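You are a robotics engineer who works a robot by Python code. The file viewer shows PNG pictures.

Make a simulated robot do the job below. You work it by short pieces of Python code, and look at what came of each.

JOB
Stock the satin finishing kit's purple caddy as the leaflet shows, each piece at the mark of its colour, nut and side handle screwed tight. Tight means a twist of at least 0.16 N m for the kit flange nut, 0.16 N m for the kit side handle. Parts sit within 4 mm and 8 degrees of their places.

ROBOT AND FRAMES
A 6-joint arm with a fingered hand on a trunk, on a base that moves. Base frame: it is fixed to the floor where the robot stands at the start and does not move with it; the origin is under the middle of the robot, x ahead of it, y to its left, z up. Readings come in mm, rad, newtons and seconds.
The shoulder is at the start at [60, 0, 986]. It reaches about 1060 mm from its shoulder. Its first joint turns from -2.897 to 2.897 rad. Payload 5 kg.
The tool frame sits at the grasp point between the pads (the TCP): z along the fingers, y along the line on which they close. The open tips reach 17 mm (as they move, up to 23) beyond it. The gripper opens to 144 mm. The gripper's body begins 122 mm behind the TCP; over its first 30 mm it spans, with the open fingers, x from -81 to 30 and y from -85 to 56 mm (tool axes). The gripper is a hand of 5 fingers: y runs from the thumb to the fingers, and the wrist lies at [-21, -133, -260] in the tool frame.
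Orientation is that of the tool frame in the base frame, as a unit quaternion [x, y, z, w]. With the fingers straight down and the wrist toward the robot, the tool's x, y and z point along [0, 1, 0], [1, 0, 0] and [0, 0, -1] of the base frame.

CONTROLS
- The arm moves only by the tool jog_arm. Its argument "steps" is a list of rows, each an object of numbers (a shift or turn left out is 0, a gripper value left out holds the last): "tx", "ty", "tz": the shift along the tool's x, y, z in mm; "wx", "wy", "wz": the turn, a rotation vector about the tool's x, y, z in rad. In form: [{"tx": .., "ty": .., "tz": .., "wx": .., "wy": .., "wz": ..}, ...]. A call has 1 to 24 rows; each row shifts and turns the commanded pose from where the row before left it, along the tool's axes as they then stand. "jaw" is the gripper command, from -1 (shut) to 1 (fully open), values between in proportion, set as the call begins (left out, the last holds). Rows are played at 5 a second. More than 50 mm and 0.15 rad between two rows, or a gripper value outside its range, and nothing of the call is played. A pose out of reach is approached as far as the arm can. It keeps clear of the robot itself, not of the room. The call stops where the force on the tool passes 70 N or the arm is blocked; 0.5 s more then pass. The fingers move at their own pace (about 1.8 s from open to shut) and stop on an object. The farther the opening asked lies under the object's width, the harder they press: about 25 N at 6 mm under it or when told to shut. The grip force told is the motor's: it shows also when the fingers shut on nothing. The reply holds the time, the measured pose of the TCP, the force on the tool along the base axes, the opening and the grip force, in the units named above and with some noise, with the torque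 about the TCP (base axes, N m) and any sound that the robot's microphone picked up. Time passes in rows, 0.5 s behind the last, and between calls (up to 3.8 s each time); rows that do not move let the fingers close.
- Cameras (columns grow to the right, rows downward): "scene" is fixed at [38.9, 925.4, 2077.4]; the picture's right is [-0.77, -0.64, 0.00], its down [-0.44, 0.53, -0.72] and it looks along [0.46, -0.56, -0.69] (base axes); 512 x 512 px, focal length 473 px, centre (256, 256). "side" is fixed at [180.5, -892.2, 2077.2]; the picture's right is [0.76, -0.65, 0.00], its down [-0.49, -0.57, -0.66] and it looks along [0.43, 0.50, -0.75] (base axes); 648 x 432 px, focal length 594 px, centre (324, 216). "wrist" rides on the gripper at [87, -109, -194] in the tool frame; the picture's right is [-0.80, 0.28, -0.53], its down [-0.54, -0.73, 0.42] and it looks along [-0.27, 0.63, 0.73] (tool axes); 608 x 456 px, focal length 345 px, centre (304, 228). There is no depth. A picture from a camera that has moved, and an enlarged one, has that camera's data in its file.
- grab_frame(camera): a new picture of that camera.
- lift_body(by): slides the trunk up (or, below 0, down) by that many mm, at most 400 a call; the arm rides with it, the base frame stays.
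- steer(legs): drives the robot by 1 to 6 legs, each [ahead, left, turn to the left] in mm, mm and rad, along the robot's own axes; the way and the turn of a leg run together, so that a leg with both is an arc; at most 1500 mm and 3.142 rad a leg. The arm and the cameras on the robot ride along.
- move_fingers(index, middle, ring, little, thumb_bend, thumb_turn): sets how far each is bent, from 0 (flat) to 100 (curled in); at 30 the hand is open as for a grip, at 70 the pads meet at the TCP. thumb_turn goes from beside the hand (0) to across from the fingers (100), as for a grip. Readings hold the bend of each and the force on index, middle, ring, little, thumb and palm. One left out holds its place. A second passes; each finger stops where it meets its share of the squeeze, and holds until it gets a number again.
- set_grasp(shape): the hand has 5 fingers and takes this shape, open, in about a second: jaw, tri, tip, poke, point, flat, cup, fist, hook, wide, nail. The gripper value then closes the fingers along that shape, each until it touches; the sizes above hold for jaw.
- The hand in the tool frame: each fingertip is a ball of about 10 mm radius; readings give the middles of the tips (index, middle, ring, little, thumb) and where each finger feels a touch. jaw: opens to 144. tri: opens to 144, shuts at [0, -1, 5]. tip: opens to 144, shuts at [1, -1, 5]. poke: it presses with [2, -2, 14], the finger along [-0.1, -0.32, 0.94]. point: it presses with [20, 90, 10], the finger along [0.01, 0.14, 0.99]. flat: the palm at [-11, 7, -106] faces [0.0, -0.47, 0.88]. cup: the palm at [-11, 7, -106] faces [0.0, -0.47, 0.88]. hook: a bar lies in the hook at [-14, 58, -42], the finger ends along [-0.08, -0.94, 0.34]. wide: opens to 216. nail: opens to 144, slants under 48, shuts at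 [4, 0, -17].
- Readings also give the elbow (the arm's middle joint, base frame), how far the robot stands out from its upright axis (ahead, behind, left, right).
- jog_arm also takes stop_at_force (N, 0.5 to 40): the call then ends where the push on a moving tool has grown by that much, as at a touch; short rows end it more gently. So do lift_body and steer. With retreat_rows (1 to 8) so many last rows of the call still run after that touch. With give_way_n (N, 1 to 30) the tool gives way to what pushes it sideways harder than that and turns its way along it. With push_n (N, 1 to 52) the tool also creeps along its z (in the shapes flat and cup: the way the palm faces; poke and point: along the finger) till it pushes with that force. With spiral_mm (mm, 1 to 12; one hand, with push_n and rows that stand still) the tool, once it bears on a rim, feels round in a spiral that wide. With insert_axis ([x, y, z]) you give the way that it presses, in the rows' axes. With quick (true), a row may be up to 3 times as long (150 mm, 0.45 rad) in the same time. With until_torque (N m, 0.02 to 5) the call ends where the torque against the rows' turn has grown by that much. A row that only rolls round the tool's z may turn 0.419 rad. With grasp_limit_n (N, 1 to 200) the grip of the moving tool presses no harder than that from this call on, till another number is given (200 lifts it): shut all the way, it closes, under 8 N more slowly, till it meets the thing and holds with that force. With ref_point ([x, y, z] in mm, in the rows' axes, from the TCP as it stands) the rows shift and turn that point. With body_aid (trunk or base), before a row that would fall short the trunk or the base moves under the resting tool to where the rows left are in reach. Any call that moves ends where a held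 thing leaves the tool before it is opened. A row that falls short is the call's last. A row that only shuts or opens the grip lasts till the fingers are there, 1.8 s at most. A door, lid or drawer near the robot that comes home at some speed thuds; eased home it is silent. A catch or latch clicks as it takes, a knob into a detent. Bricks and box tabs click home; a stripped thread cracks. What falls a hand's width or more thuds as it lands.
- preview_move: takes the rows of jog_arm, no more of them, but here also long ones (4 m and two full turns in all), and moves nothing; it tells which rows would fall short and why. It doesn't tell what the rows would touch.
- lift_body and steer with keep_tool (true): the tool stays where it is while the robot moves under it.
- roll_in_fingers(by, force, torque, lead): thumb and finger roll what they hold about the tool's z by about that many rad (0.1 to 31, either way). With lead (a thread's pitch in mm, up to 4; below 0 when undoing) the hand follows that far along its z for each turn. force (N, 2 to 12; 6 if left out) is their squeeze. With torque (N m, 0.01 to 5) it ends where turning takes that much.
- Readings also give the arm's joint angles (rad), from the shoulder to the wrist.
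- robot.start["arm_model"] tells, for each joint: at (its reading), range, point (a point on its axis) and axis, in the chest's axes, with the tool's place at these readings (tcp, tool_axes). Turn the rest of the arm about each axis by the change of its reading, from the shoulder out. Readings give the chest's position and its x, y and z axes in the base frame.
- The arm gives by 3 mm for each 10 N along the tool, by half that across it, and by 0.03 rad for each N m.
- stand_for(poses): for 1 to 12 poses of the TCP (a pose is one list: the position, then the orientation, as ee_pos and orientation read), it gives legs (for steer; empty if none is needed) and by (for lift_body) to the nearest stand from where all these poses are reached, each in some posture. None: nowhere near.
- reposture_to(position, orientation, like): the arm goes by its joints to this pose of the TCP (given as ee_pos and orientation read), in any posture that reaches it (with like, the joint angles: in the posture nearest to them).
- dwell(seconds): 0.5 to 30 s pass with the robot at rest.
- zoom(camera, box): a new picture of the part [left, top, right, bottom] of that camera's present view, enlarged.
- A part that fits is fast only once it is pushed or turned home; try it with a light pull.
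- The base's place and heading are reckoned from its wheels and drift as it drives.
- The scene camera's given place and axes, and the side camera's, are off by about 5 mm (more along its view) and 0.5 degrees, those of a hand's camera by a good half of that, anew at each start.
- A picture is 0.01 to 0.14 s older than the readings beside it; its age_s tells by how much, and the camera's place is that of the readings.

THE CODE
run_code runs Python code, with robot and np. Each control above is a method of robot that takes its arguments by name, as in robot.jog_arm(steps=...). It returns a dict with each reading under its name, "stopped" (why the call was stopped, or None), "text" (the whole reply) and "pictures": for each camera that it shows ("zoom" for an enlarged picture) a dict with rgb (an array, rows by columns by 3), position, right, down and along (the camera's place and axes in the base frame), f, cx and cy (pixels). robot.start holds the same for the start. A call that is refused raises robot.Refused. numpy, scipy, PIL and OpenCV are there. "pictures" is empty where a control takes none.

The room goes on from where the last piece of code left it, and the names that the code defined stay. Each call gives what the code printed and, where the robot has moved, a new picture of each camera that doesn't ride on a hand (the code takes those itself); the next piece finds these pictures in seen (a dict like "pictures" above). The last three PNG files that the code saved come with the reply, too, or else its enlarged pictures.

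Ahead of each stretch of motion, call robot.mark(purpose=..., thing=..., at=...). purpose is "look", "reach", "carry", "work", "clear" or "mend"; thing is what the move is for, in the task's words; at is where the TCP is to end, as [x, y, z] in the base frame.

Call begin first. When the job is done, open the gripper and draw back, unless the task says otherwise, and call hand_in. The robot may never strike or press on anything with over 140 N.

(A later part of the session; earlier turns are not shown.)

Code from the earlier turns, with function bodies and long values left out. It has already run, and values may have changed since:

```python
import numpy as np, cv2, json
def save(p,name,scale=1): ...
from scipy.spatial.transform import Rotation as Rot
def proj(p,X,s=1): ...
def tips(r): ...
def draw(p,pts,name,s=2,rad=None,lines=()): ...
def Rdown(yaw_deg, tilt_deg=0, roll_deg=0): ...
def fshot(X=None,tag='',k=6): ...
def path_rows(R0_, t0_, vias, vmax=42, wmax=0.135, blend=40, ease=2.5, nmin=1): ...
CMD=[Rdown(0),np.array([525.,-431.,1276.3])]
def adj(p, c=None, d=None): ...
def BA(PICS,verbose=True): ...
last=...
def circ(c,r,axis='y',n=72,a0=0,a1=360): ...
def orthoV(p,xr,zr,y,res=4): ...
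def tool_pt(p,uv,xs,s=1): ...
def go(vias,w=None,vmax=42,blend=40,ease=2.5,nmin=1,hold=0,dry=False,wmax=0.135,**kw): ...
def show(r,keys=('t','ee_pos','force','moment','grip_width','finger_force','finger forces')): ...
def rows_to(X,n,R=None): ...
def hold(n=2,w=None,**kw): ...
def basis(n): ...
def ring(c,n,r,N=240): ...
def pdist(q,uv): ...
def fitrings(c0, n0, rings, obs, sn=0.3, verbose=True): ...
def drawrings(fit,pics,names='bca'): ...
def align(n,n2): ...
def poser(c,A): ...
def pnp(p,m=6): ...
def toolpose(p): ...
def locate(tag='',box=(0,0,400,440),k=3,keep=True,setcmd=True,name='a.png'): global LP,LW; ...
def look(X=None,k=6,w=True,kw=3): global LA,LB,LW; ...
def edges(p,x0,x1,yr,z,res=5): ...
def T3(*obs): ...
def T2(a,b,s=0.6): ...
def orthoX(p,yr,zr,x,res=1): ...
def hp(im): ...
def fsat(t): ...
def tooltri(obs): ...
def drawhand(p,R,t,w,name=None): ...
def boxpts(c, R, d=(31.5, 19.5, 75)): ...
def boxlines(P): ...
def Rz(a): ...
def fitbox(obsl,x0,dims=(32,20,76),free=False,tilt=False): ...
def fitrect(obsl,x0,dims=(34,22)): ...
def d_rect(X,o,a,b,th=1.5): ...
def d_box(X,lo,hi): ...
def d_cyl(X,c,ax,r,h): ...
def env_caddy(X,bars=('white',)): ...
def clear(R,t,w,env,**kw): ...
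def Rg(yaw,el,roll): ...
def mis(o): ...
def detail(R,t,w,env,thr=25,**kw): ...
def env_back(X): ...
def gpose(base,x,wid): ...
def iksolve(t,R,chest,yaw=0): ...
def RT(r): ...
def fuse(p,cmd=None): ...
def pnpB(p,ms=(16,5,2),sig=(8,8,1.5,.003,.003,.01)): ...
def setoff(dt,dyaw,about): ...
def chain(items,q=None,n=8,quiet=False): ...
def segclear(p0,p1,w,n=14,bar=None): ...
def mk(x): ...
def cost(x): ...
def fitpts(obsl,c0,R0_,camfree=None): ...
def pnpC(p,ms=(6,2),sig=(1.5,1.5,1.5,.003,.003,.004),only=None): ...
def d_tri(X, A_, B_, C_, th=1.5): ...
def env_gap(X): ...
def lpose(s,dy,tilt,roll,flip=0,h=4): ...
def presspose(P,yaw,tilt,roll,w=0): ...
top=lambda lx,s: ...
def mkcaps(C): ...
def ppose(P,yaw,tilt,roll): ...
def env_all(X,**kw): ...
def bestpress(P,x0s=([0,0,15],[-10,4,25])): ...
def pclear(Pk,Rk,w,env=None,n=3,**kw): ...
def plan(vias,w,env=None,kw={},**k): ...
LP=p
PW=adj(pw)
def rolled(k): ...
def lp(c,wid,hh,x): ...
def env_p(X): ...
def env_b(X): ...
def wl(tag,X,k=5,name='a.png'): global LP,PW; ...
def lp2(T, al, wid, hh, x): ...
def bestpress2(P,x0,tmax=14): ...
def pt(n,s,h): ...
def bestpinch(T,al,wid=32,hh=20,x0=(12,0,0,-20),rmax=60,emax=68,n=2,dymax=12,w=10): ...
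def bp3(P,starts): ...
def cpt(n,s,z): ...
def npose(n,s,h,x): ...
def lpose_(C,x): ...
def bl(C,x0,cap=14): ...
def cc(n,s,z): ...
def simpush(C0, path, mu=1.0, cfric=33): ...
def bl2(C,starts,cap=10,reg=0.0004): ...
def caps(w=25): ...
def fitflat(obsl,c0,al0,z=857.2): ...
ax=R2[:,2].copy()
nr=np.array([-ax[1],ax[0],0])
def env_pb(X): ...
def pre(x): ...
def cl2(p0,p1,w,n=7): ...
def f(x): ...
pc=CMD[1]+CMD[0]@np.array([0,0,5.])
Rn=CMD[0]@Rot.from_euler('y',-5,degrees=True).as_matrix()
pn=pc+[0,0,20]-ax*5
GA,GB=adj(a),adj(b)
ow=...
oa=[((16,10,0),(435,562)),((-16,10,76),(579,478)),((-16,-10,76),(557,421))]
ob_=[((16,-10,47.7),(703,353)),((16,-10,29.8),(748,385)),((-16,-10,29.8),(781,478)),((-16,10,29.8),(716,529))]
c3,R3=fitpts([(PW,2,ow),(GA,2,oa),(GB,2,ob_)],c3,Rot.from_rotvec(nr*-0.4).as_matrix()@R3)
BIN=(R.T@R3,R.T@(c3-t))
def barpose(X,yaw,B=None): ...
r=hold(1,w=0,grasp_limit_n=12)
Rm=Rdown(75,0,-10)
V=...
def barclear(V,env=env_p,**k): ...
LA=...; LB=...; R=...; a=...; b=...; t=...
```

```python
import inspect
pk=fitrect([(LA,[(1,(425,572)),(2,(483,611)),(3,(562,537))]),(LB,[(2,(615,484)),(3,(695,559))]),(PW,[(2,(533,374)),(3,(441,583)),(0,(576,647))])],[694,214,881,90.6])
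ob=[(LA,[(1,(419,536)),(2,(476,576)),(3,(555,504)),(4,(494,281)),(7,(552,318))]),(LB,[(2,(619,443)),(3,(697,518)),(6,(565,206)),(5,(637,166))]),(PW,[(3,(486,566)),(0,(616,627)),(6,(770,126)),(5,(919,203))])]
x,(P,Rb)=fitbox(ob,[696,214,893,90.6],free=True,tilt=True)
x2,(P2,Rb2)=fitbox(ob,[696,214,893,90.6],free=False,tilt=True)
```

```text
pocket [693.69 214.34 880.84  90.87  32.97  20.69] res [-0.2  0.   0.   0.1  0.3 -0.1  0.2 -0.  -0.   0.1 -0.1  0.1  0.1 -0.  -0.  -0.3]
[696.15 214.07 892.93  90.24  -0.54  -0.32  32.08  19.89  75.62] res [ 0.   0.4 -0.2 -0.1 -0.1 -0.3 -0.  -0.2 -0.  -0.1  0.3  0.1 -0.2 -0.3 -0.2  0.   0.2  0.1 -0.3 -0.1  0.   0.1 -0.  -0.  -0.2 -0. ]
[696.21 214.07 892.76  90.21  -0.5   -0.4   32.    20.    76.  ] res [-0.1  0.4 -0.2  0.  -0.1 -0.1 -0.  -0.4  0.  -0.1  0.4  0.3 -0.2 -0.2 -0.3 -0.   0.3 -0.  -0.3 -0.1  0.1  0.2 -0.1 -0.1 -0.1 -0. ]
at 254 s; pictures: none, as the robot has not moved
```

```python
ps=poser(x[:3],Rz(pk[3])@Rb.T)
r=go([ps((pk[0],pk[1],883.5))],vmax=6)
R,t=wl('green2',(694,214,900),4,'c.png')
a,b=fshot((694,214,905)); LA,LB=adj(a),adj(b)
Pg=boxpts((pk[0],pk[1],883.5),Rz(pk[3]),(32,20,76)); Pp=boxpts(pk[:3],Rz(pk[3]),(33.2,21.1,0))
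save(LA,'a.png',2); save(LB,'b.png',2)
for n,p in(('LA',LA),('LB',LB),('PW',PW)): print(n,'bar',proj(p,Pg,2).round().tolist(),'pocket',proj(p,Pp[:4],2).round().tolist())
```

```text
t 254.4 | ee_pos [700.0, 219.8, 957.7] | force [0.6, -1.2, -0.6] | moment [-0.03, -0.02, -0.04] | grip_width 26.2 | finger_force 11.9 | finger forces [10.7, 0.1, 0.0, 0.0, 10.9, 0.0] | yaw 91.0 tilt 8.9
    touch: [[0.2, 15.6, 5.3], -, -, -, [-0.1, -16.9, 3.9]]
    meas-cmd [-2.37  1.13  1.38] [ 0.23 -0.3  -0.26]
marks {'tag_green': 0.1, 'tag_white': 0.1} d [ 0.99 -1.03  0.43] [-0.04 -0.06 -0.05]
true-cmd [0.52 0.77 1.09] [ 0.25 -0.46 -0.24]
LA bar [[504.0, 494.0], [426.0, 565.0], [483.0, 603.0], [561.0, 531.0], [500.0, 307.0], [419.0, 379.0], [478.0, 417.0], [559.0, 344.0]] pocket [[504.0, 498.0], [423.0, 572.0], [483.0, 612.0], [564.0, 537.0]]
LB bar [[765.0, 509.0], [688.0, 436.0], [617.0, 476.0], [693.0, 550.0], [716.0, 273.0], [637.0, 200.0], [563.0, 241.0], [642.0, 314.0]] pocket [[770.0, 517.0], [690.0, 442.0], [615.0, 484.0], [694.0, 560.0]]
PW bar [[585.0, 688.0], [690.0, 410.0], [526.0, 329.0], [407.0, 604.0], [887.0, 441.0], [991.0, 121.0], [793.0, 18.0], [669.0, 332.0]] pocket [[579.0, 703.0], [688.0, 416.0], [516.0, 331.0], [392.0, 615.0]]
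at 254 s; pictures: scene, side, c.png, a.png, b.png
```

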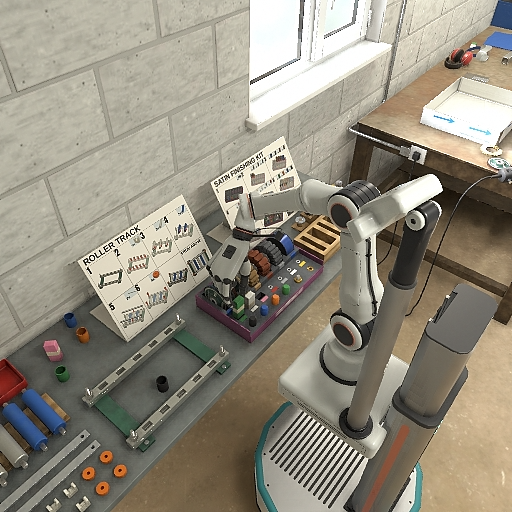

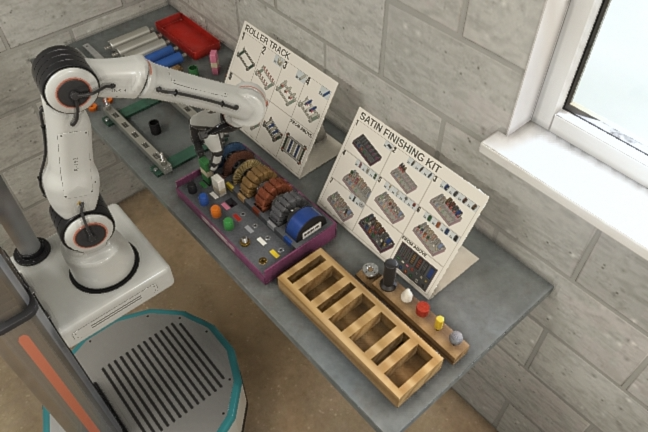

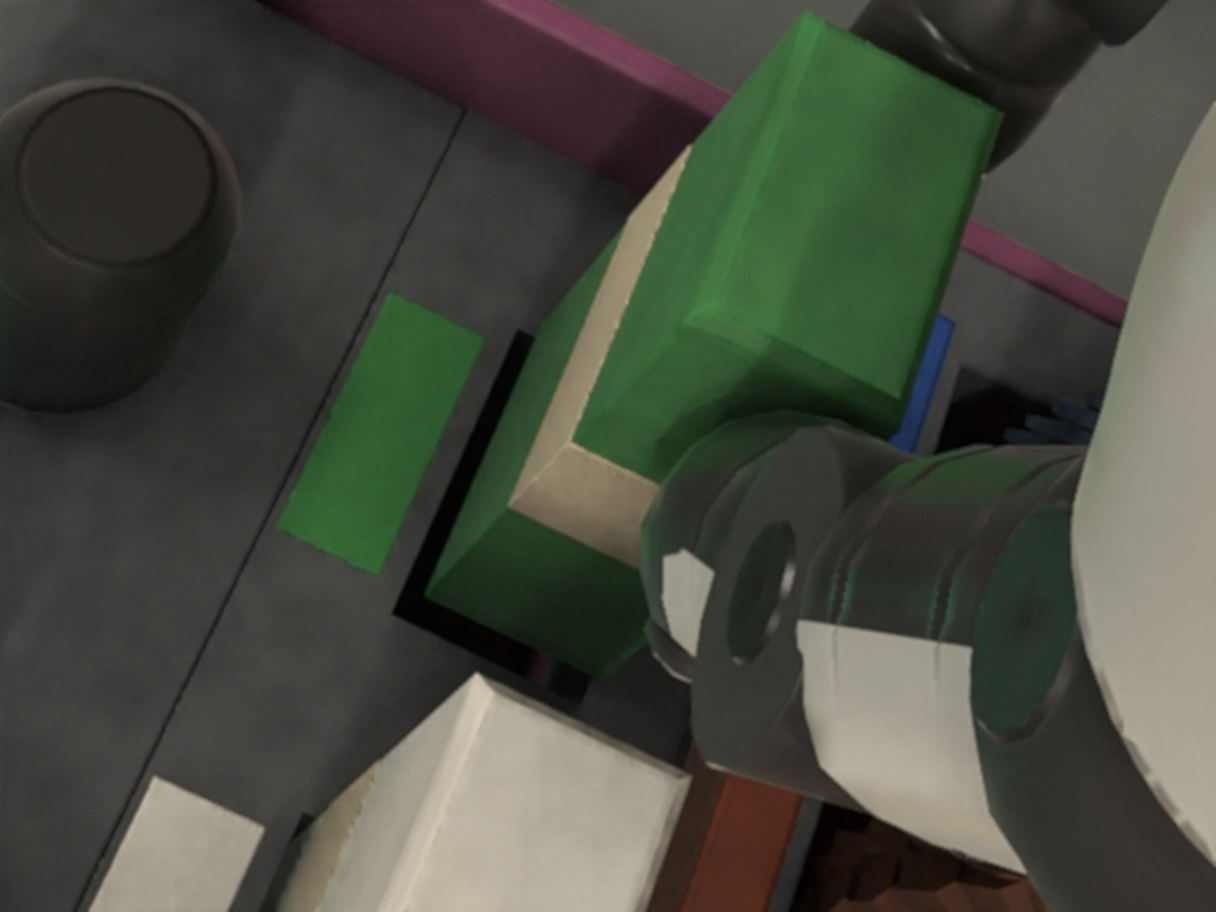

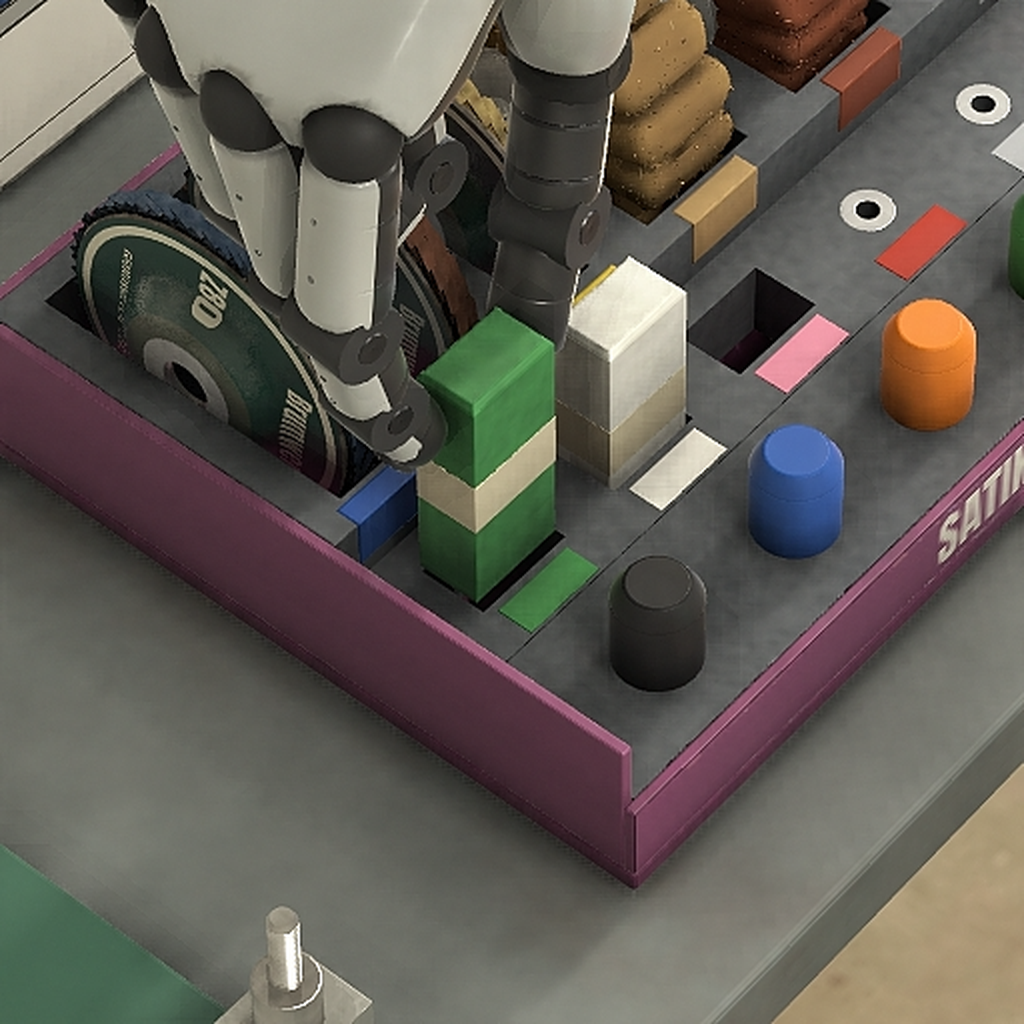

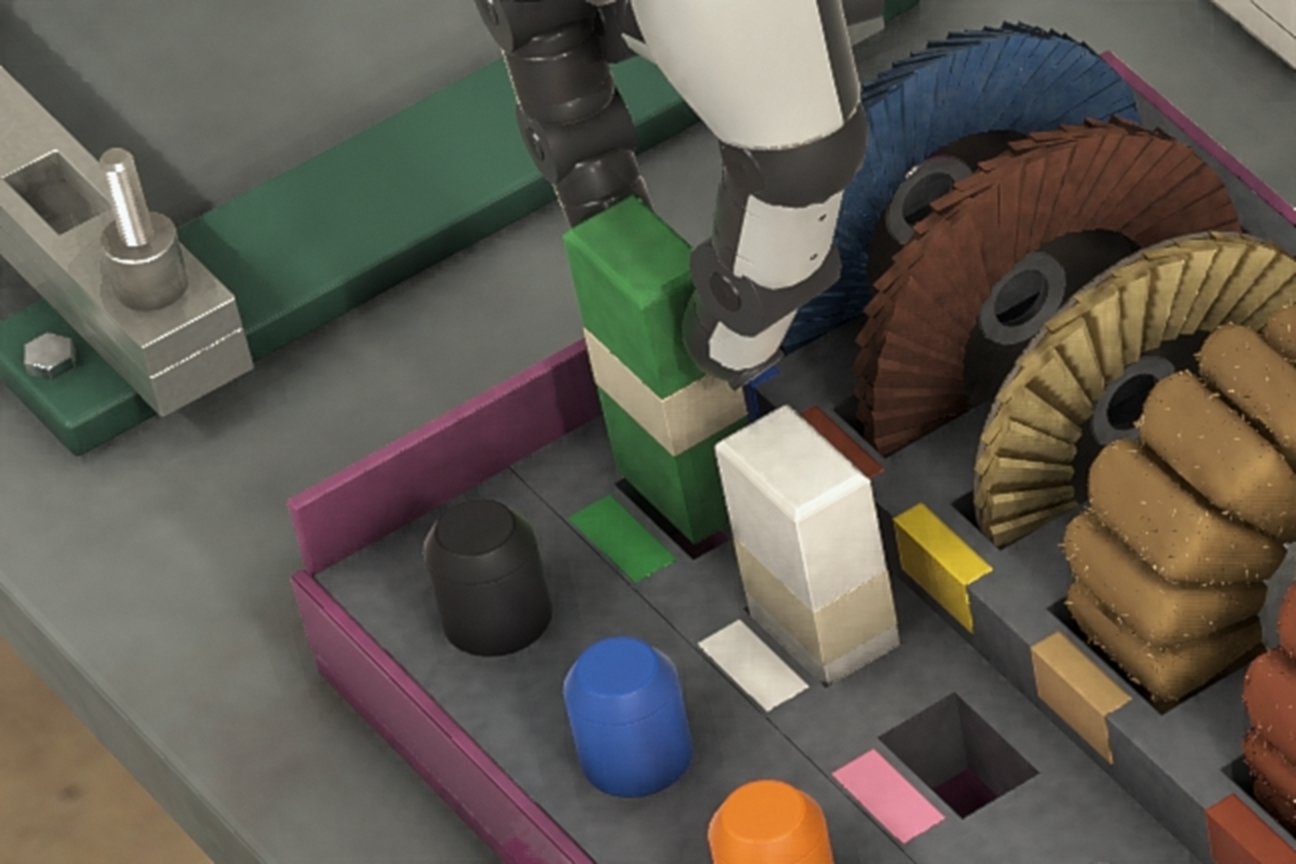

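```python
pk=fitrect([(LA,[(2,(483,611)),(3,(564,537))]),(LB,[(2,(617,484)),(3,(694,559))]),(PW,[(2,(519,331)),(3,(393,613)),(0,(583,703))])],[694,214,881,90.6],dims=(33.2,21.1))
ob=[(LA,[(1,(421,563)),(2,(478,602)),(3,(555,529)),(4,(500,308)),(7,(554,344))]),(LB,[(2,(619,472)),(3,(693,546)),(6,(564,237)),(5,(637,197))]),(PW,[(3,(426,596)),(0,(596,679)),(6,(808,14)),(5,(1003,115))])]
x,(P,Rb)=fitbox(ob,[694,214,884,90.6],free=True,tilt=True)
x2,(P2,Rb2)=fitbox(ob,[694,214,884,90.6],free=False,tilt=True)
print(tips(last), R,t)
```

```text
pocket [694.03 214.29 880.92  90.38  32.87  21.51] res [-0.  -0.  -0.1 -0.  -0.2 -0.1 -0.   0.1 -0.1  0.2  0.  -0.1 -0.   0.1]
[694.71 215.2  883.9   90.2    0.03  -0.45  31.64  19.61  76.04] res [ 0.2  0.2 -0.2 -0.1  0.1  0.4 -0.5 -0.2  0.2  0.1  0.1 -0.3  0.2 -0.5  0.  -0.2  0.  -0.1 -0.4  0.1 -0.1  0.2 -0.3 -0.  -0.4  0.1]
[694.79 215.23 883.84  90.25   0.06  -0.45  32.    20.    76.  ] res [-0.1  0.2 -0.3  0.1  0.2  0.4 -0.6 -0.4  0.4  0.1 -0.1 -0.3  0.2 -0.3 -0.1 -0.2  0.1 -0.2 -0.6  0.2  0.1  0.5 -0.3 -0.2 -0.1  0.1]
[[ 698.68  238.3   952.07]
 [ 723.46  210.17 1039.2 ]
 [ 747.78  206.75 1044.41]
 [ 765.99  204.96 1048.89]
 [ 699.12  190.99  953.22]] [[-0.99 -0.02 -0.15]
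 [-0.02  1.    0.04]
 [ 0.14  0.05 -0.99]] [702.04 216.05 957.41]
at 254 s; pictures: none, as the robot has not moved
```

```python
for dz in (10,14,18,22):
    for w in (30,36):
        print(dz,w); detail(R,t+[-0.8,-0.9,-dz],w,env_caddy,thr=8)
drawhand(PW,R,t,30,'a.png'); drawhand(LB,R,t,30,'b.png')
```

```text
10 30
   white th0 6@[701, 191, 940]
10 36
   white th0 4@[701, 188, 940]
14 30
   white th0 5@[701, 191, 936]
14 36
   white th0 2@[701, 188, 936]
18 30
   white th0 2@[702, 188, 939]
18 36
   white th0 1@[701, 188, 932]
22 30
   bl l1 8@[769, 235, 982]
   white th0 1@[702, 188, 935]
22 36
   bl l1 8@[769, 235, 982]
   white th0 -2@[702, 185, 937]
at 254 s; pictures: a.png, b.png
```

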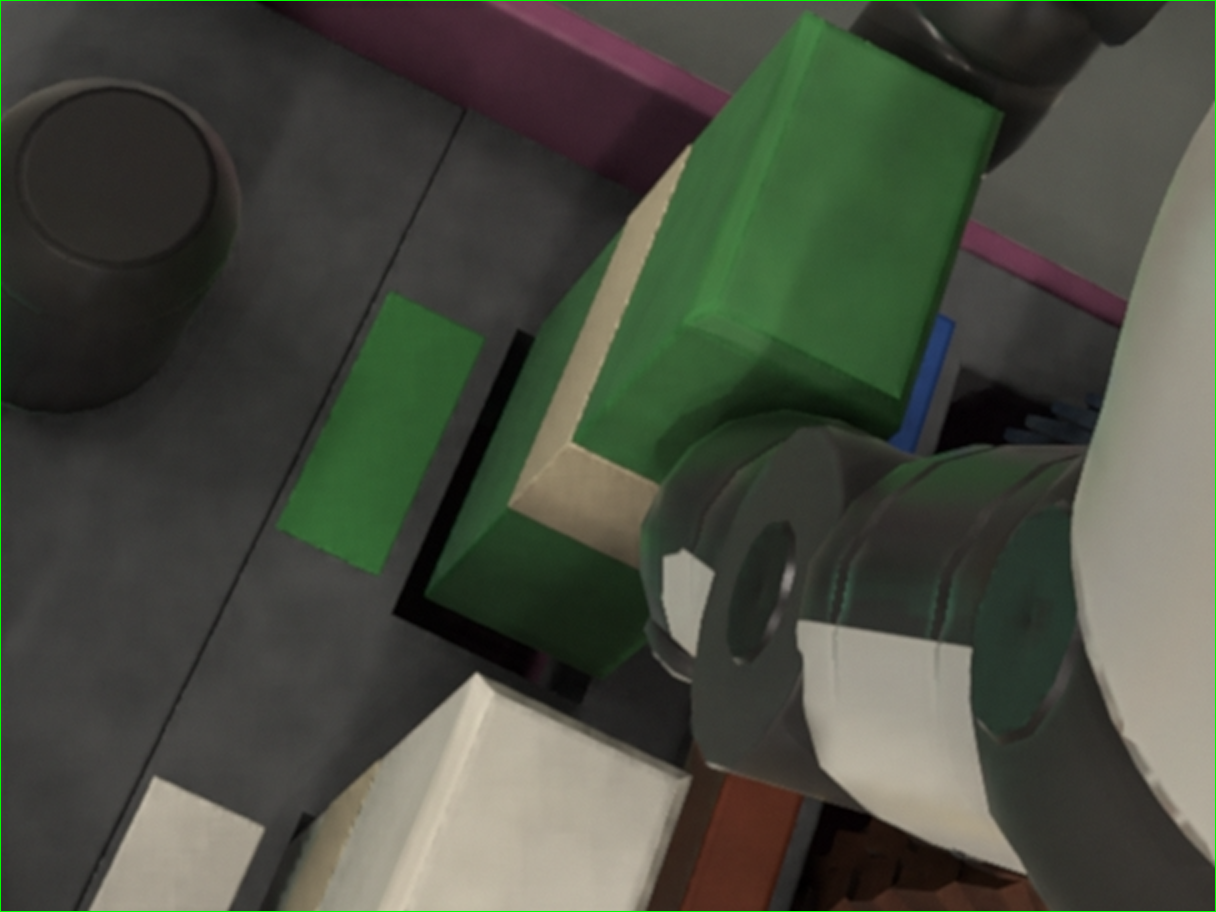

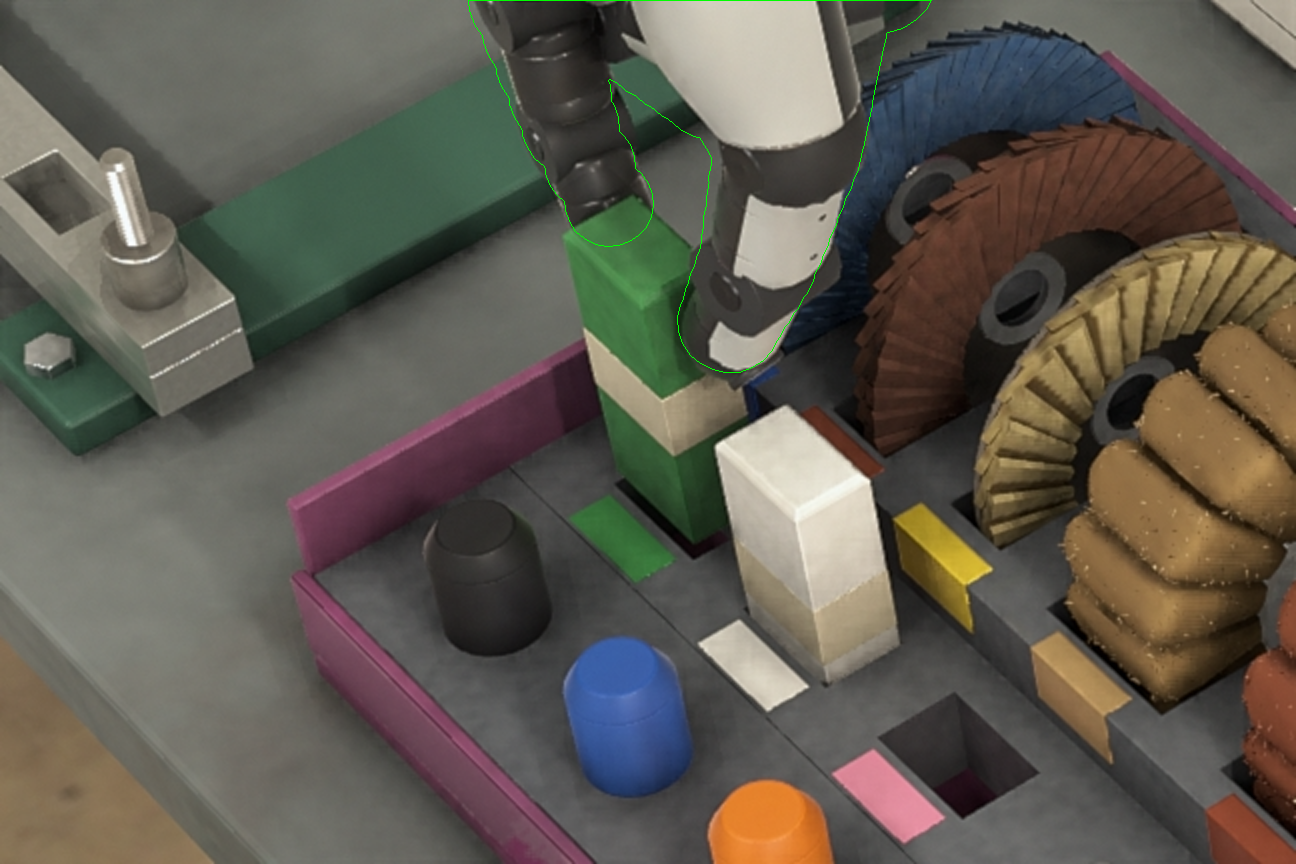

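```python
c0=CMD[1].copy()
r=go([(c0+[-0.75,-0.9,-1.0],None),(c0+[-0.75,-0.9,-16],None)],vmax=3,blend=0.5,ease=1,stop_at_force=5)
print(r['stopped'])
R,t=wl('green3',(694,214,900),4,'c.png')
a,b=fshot((694,214,905)); LA,LB=adj(a),adj(b)
save(LA,'a.png',2); save(LB,'b.png',2)
```

```text
t 255.9 | ee_pos [699.4, 219.9, 939.2] | force [-0.3, 1.0, -0.9] | moment [-0.04, 0.02, -0.01] | grip_width 26.2 | finger_force 12.2 | finger forces [10.9, 0.0, 0.1, 0.0, 11.1, 0.0] | yaw 91.0 tilt 9.0
    touch: [[-0.3, 15.0, 5.6], -, -, -, [-0.2, -17.0, 4.3]]
    meas-cmd [-2.22  2.13 -1.12] [ 0.23 -0.19 -0.25]
None
marks {'tag_green': 0.1, 'tag_white': 0.1} d [ 1.07 -1.61  0.37] [-0.05 -0.06 -0.08]
true-cmd [0.72 0.5  0.22] [ 0.18 -0.33 -0.27]
at 256 s; pictures: scene, side, c.png, a.png, b.png
```

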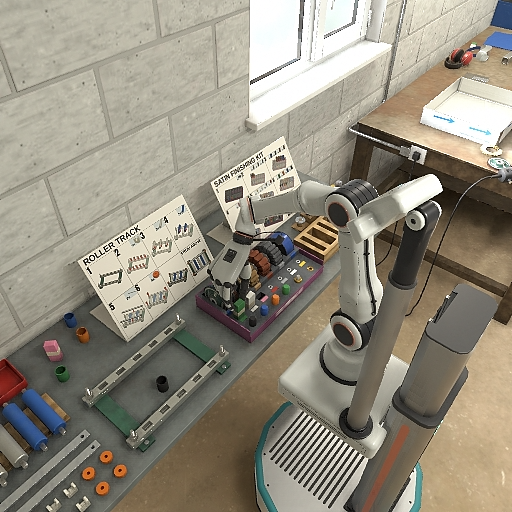

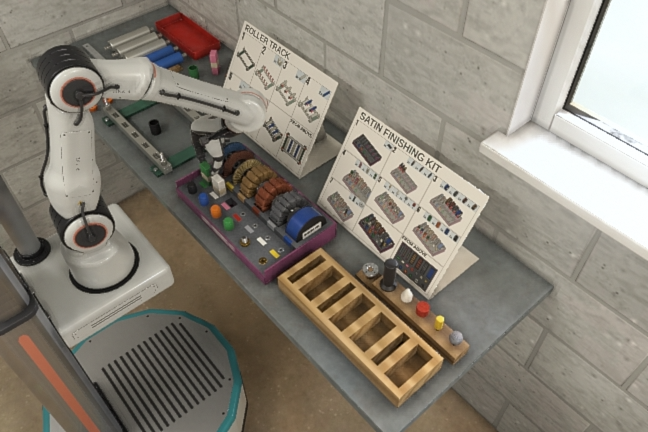

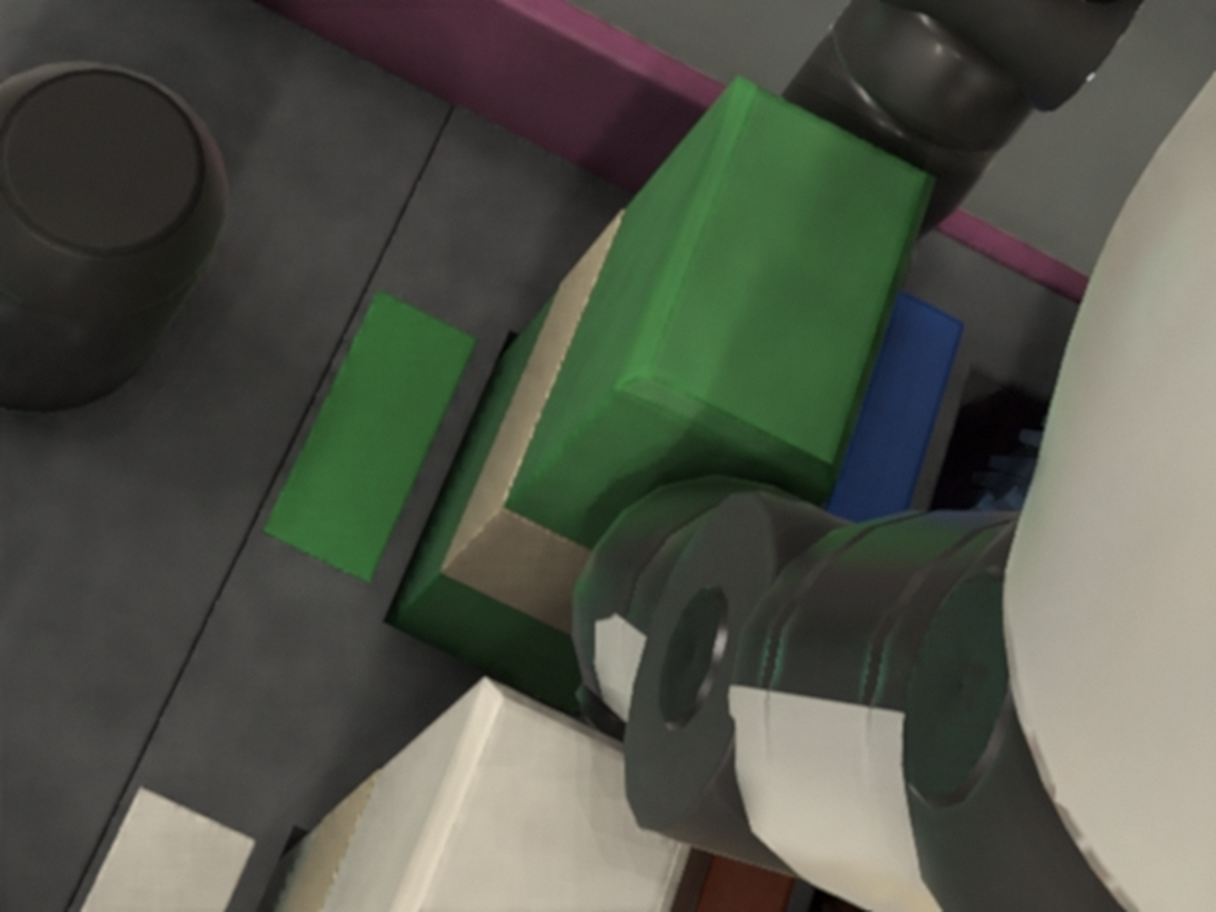

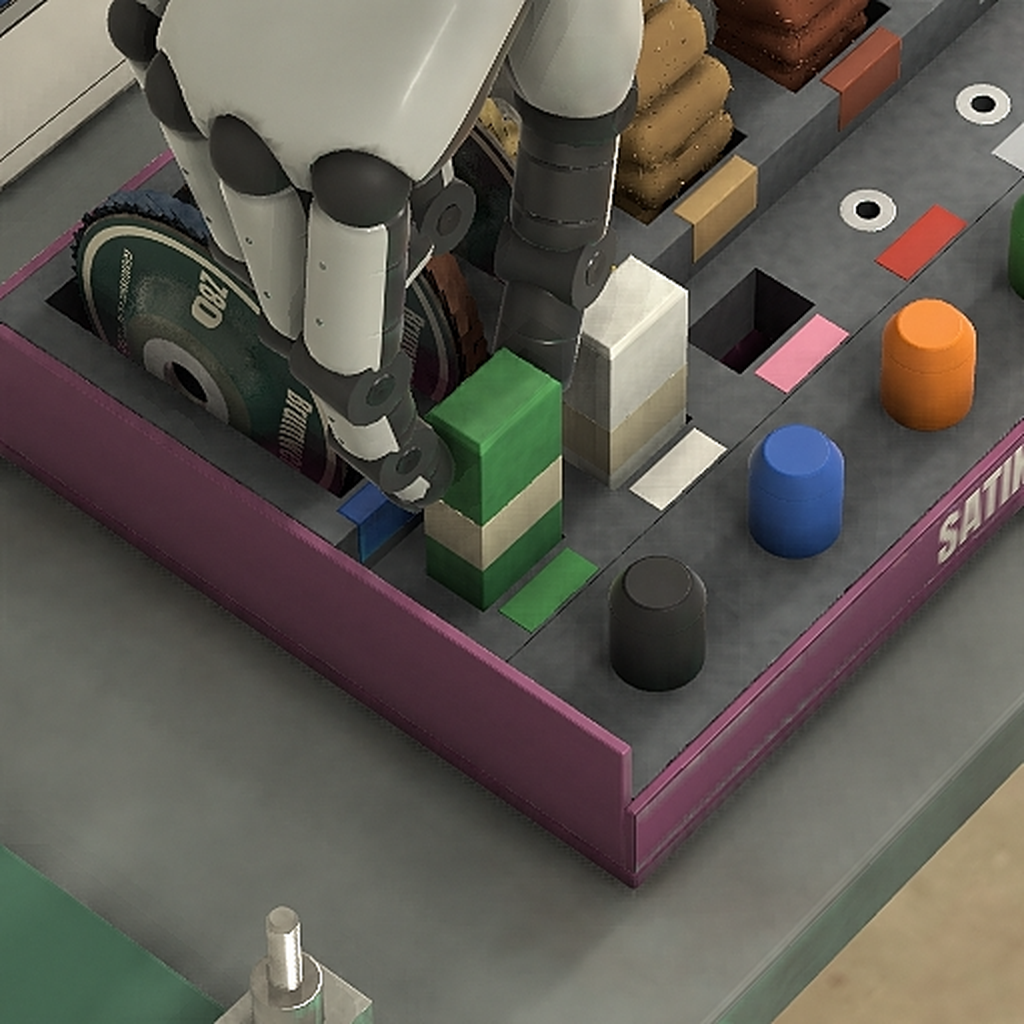

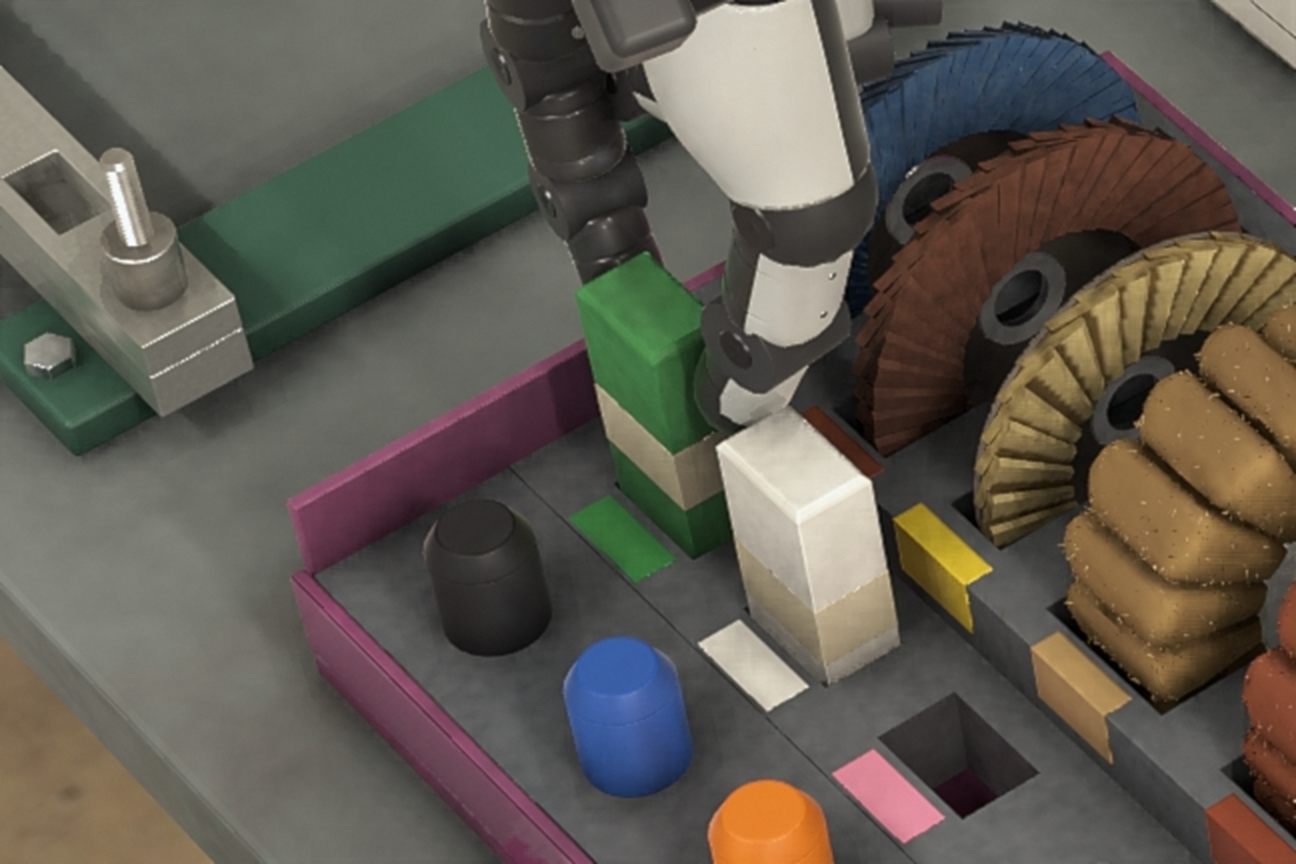

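```python
robot.mark(purpose='clear',thing='green bar',at=[float(v) for v in CMD[1]+[0,0,60]])
r=go([(CMD[1]+[0,1.0,0.5],None)],w=34,nmin=2)
a,b=fshot((694,214,905)); LA,LB=adj(a),adj(b)
save(LA,'a.png',2); save(LB,'b.png',2)
```

```text
t 257.3 | ee_pos [701.0, 219.9, 941.3] | force [-0.6, 0.3, 0.4] | moment [0.0, 0.05, 0.01] | grip_width 31.1 | finger_force 0.1 | finger forces [0.0, 0.0, 0.0, 0.0, 0.3, 0.0] | yaw 91.0 tilt 8.9
    meas-cmd [-0.62  1.13  0.48] [ 0.23 -0.3  -0.26]
at 257 s; pictures: scene, side, a.png, b.png
```

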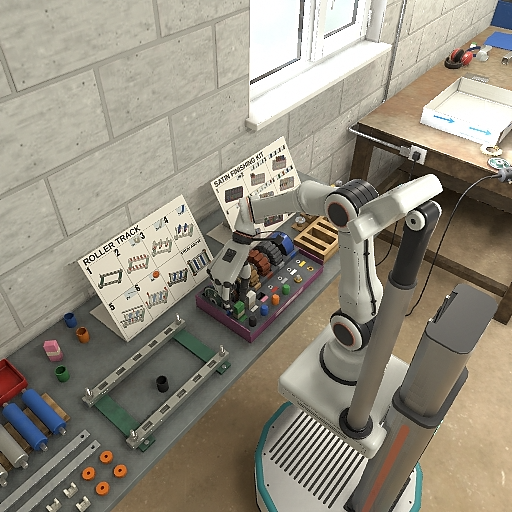

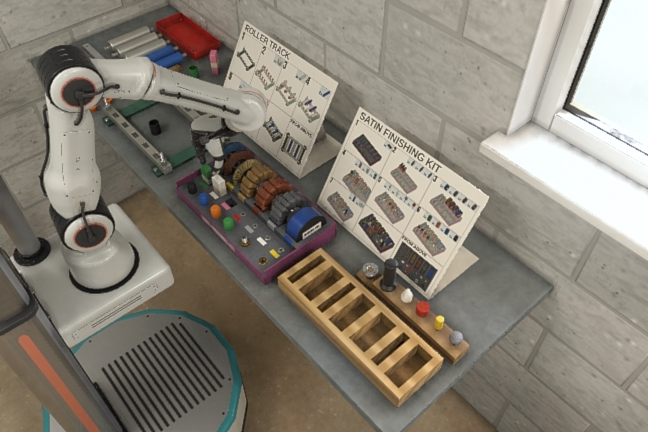

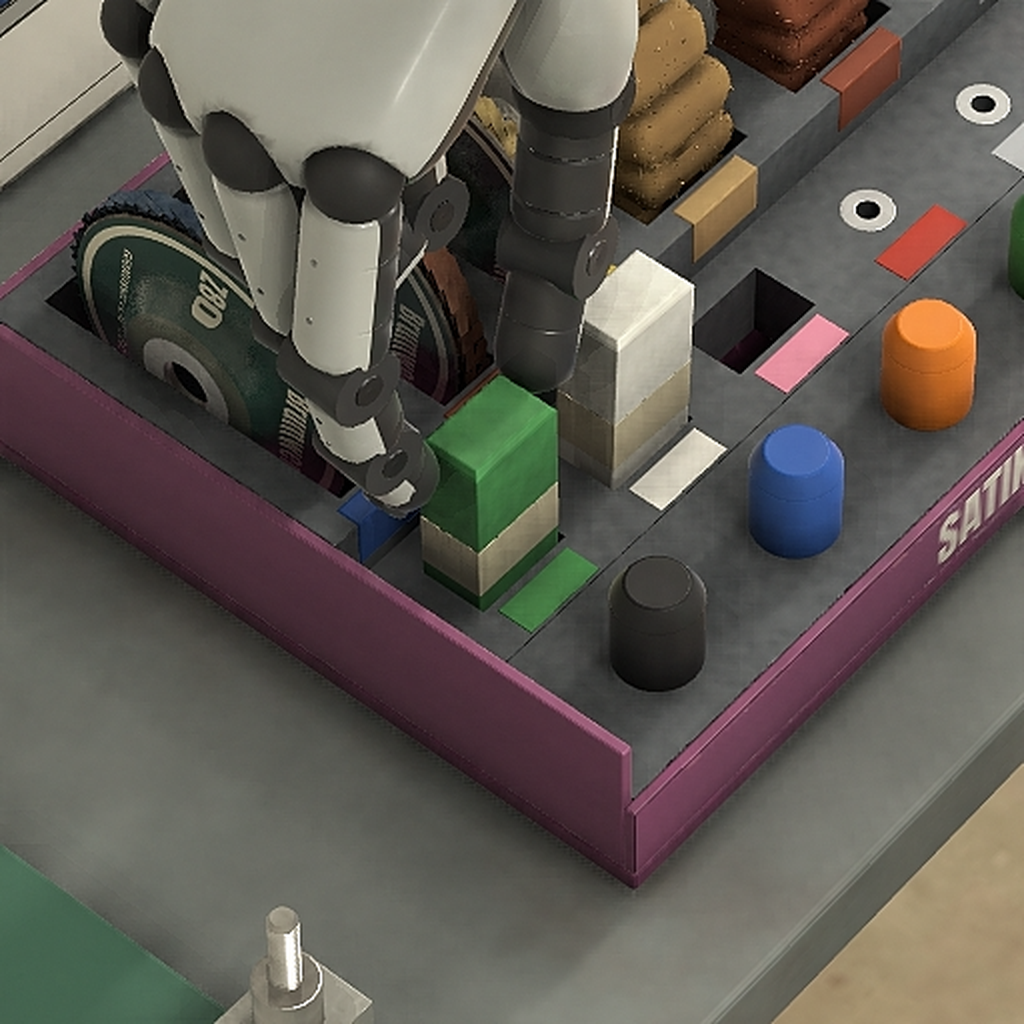

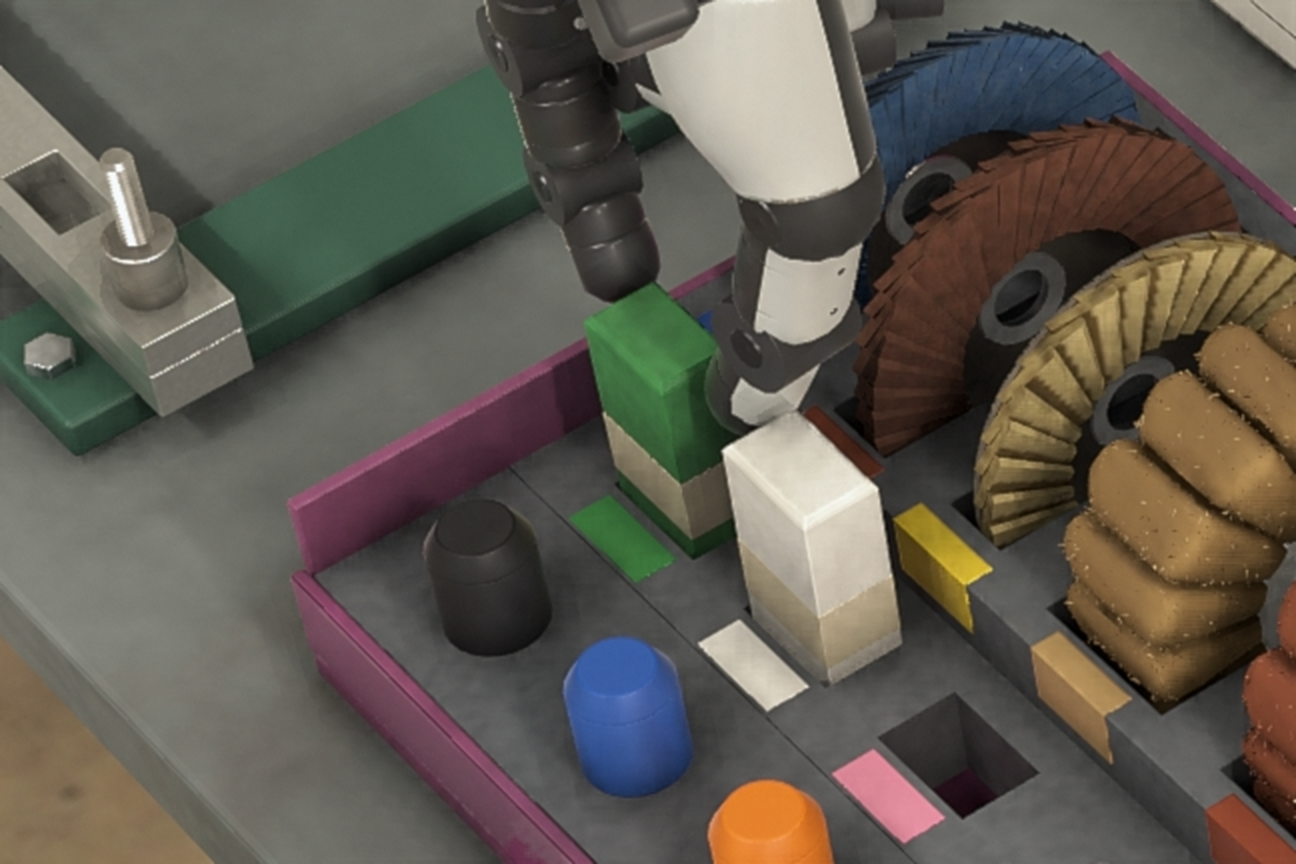

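```python
a,b=fshot((1020,650,890)); FA,FB=adj(a),adj(b)
save(FA,'a.png',2); save(FB,'b.png',2)
Pk_=boxpts((1021,678,849),Rz(46.7),(32,20,76))
for n,p in(('FA',FA),('FB',FB)): print(n,proj(p,Pk_,2).round().tolist())
```

```text
FA [[499.0, 598.0], [369.0, 609.0], [354.0, 676.0], [485.0, 664.0], [415.0, 419.0], [280.0, 431.0], [263.0, 498.0], [399.0, 486.0]]
FB [[673.0, 536.0], [692.0, 470.0], [624.0, 469.0], [605.0, 534.0], [636.0, 309.0], [655.0, 244.0], [585.0, 243.0], [565.0, 307.0]]
at 257 s; pictures: a.png, b.png
```

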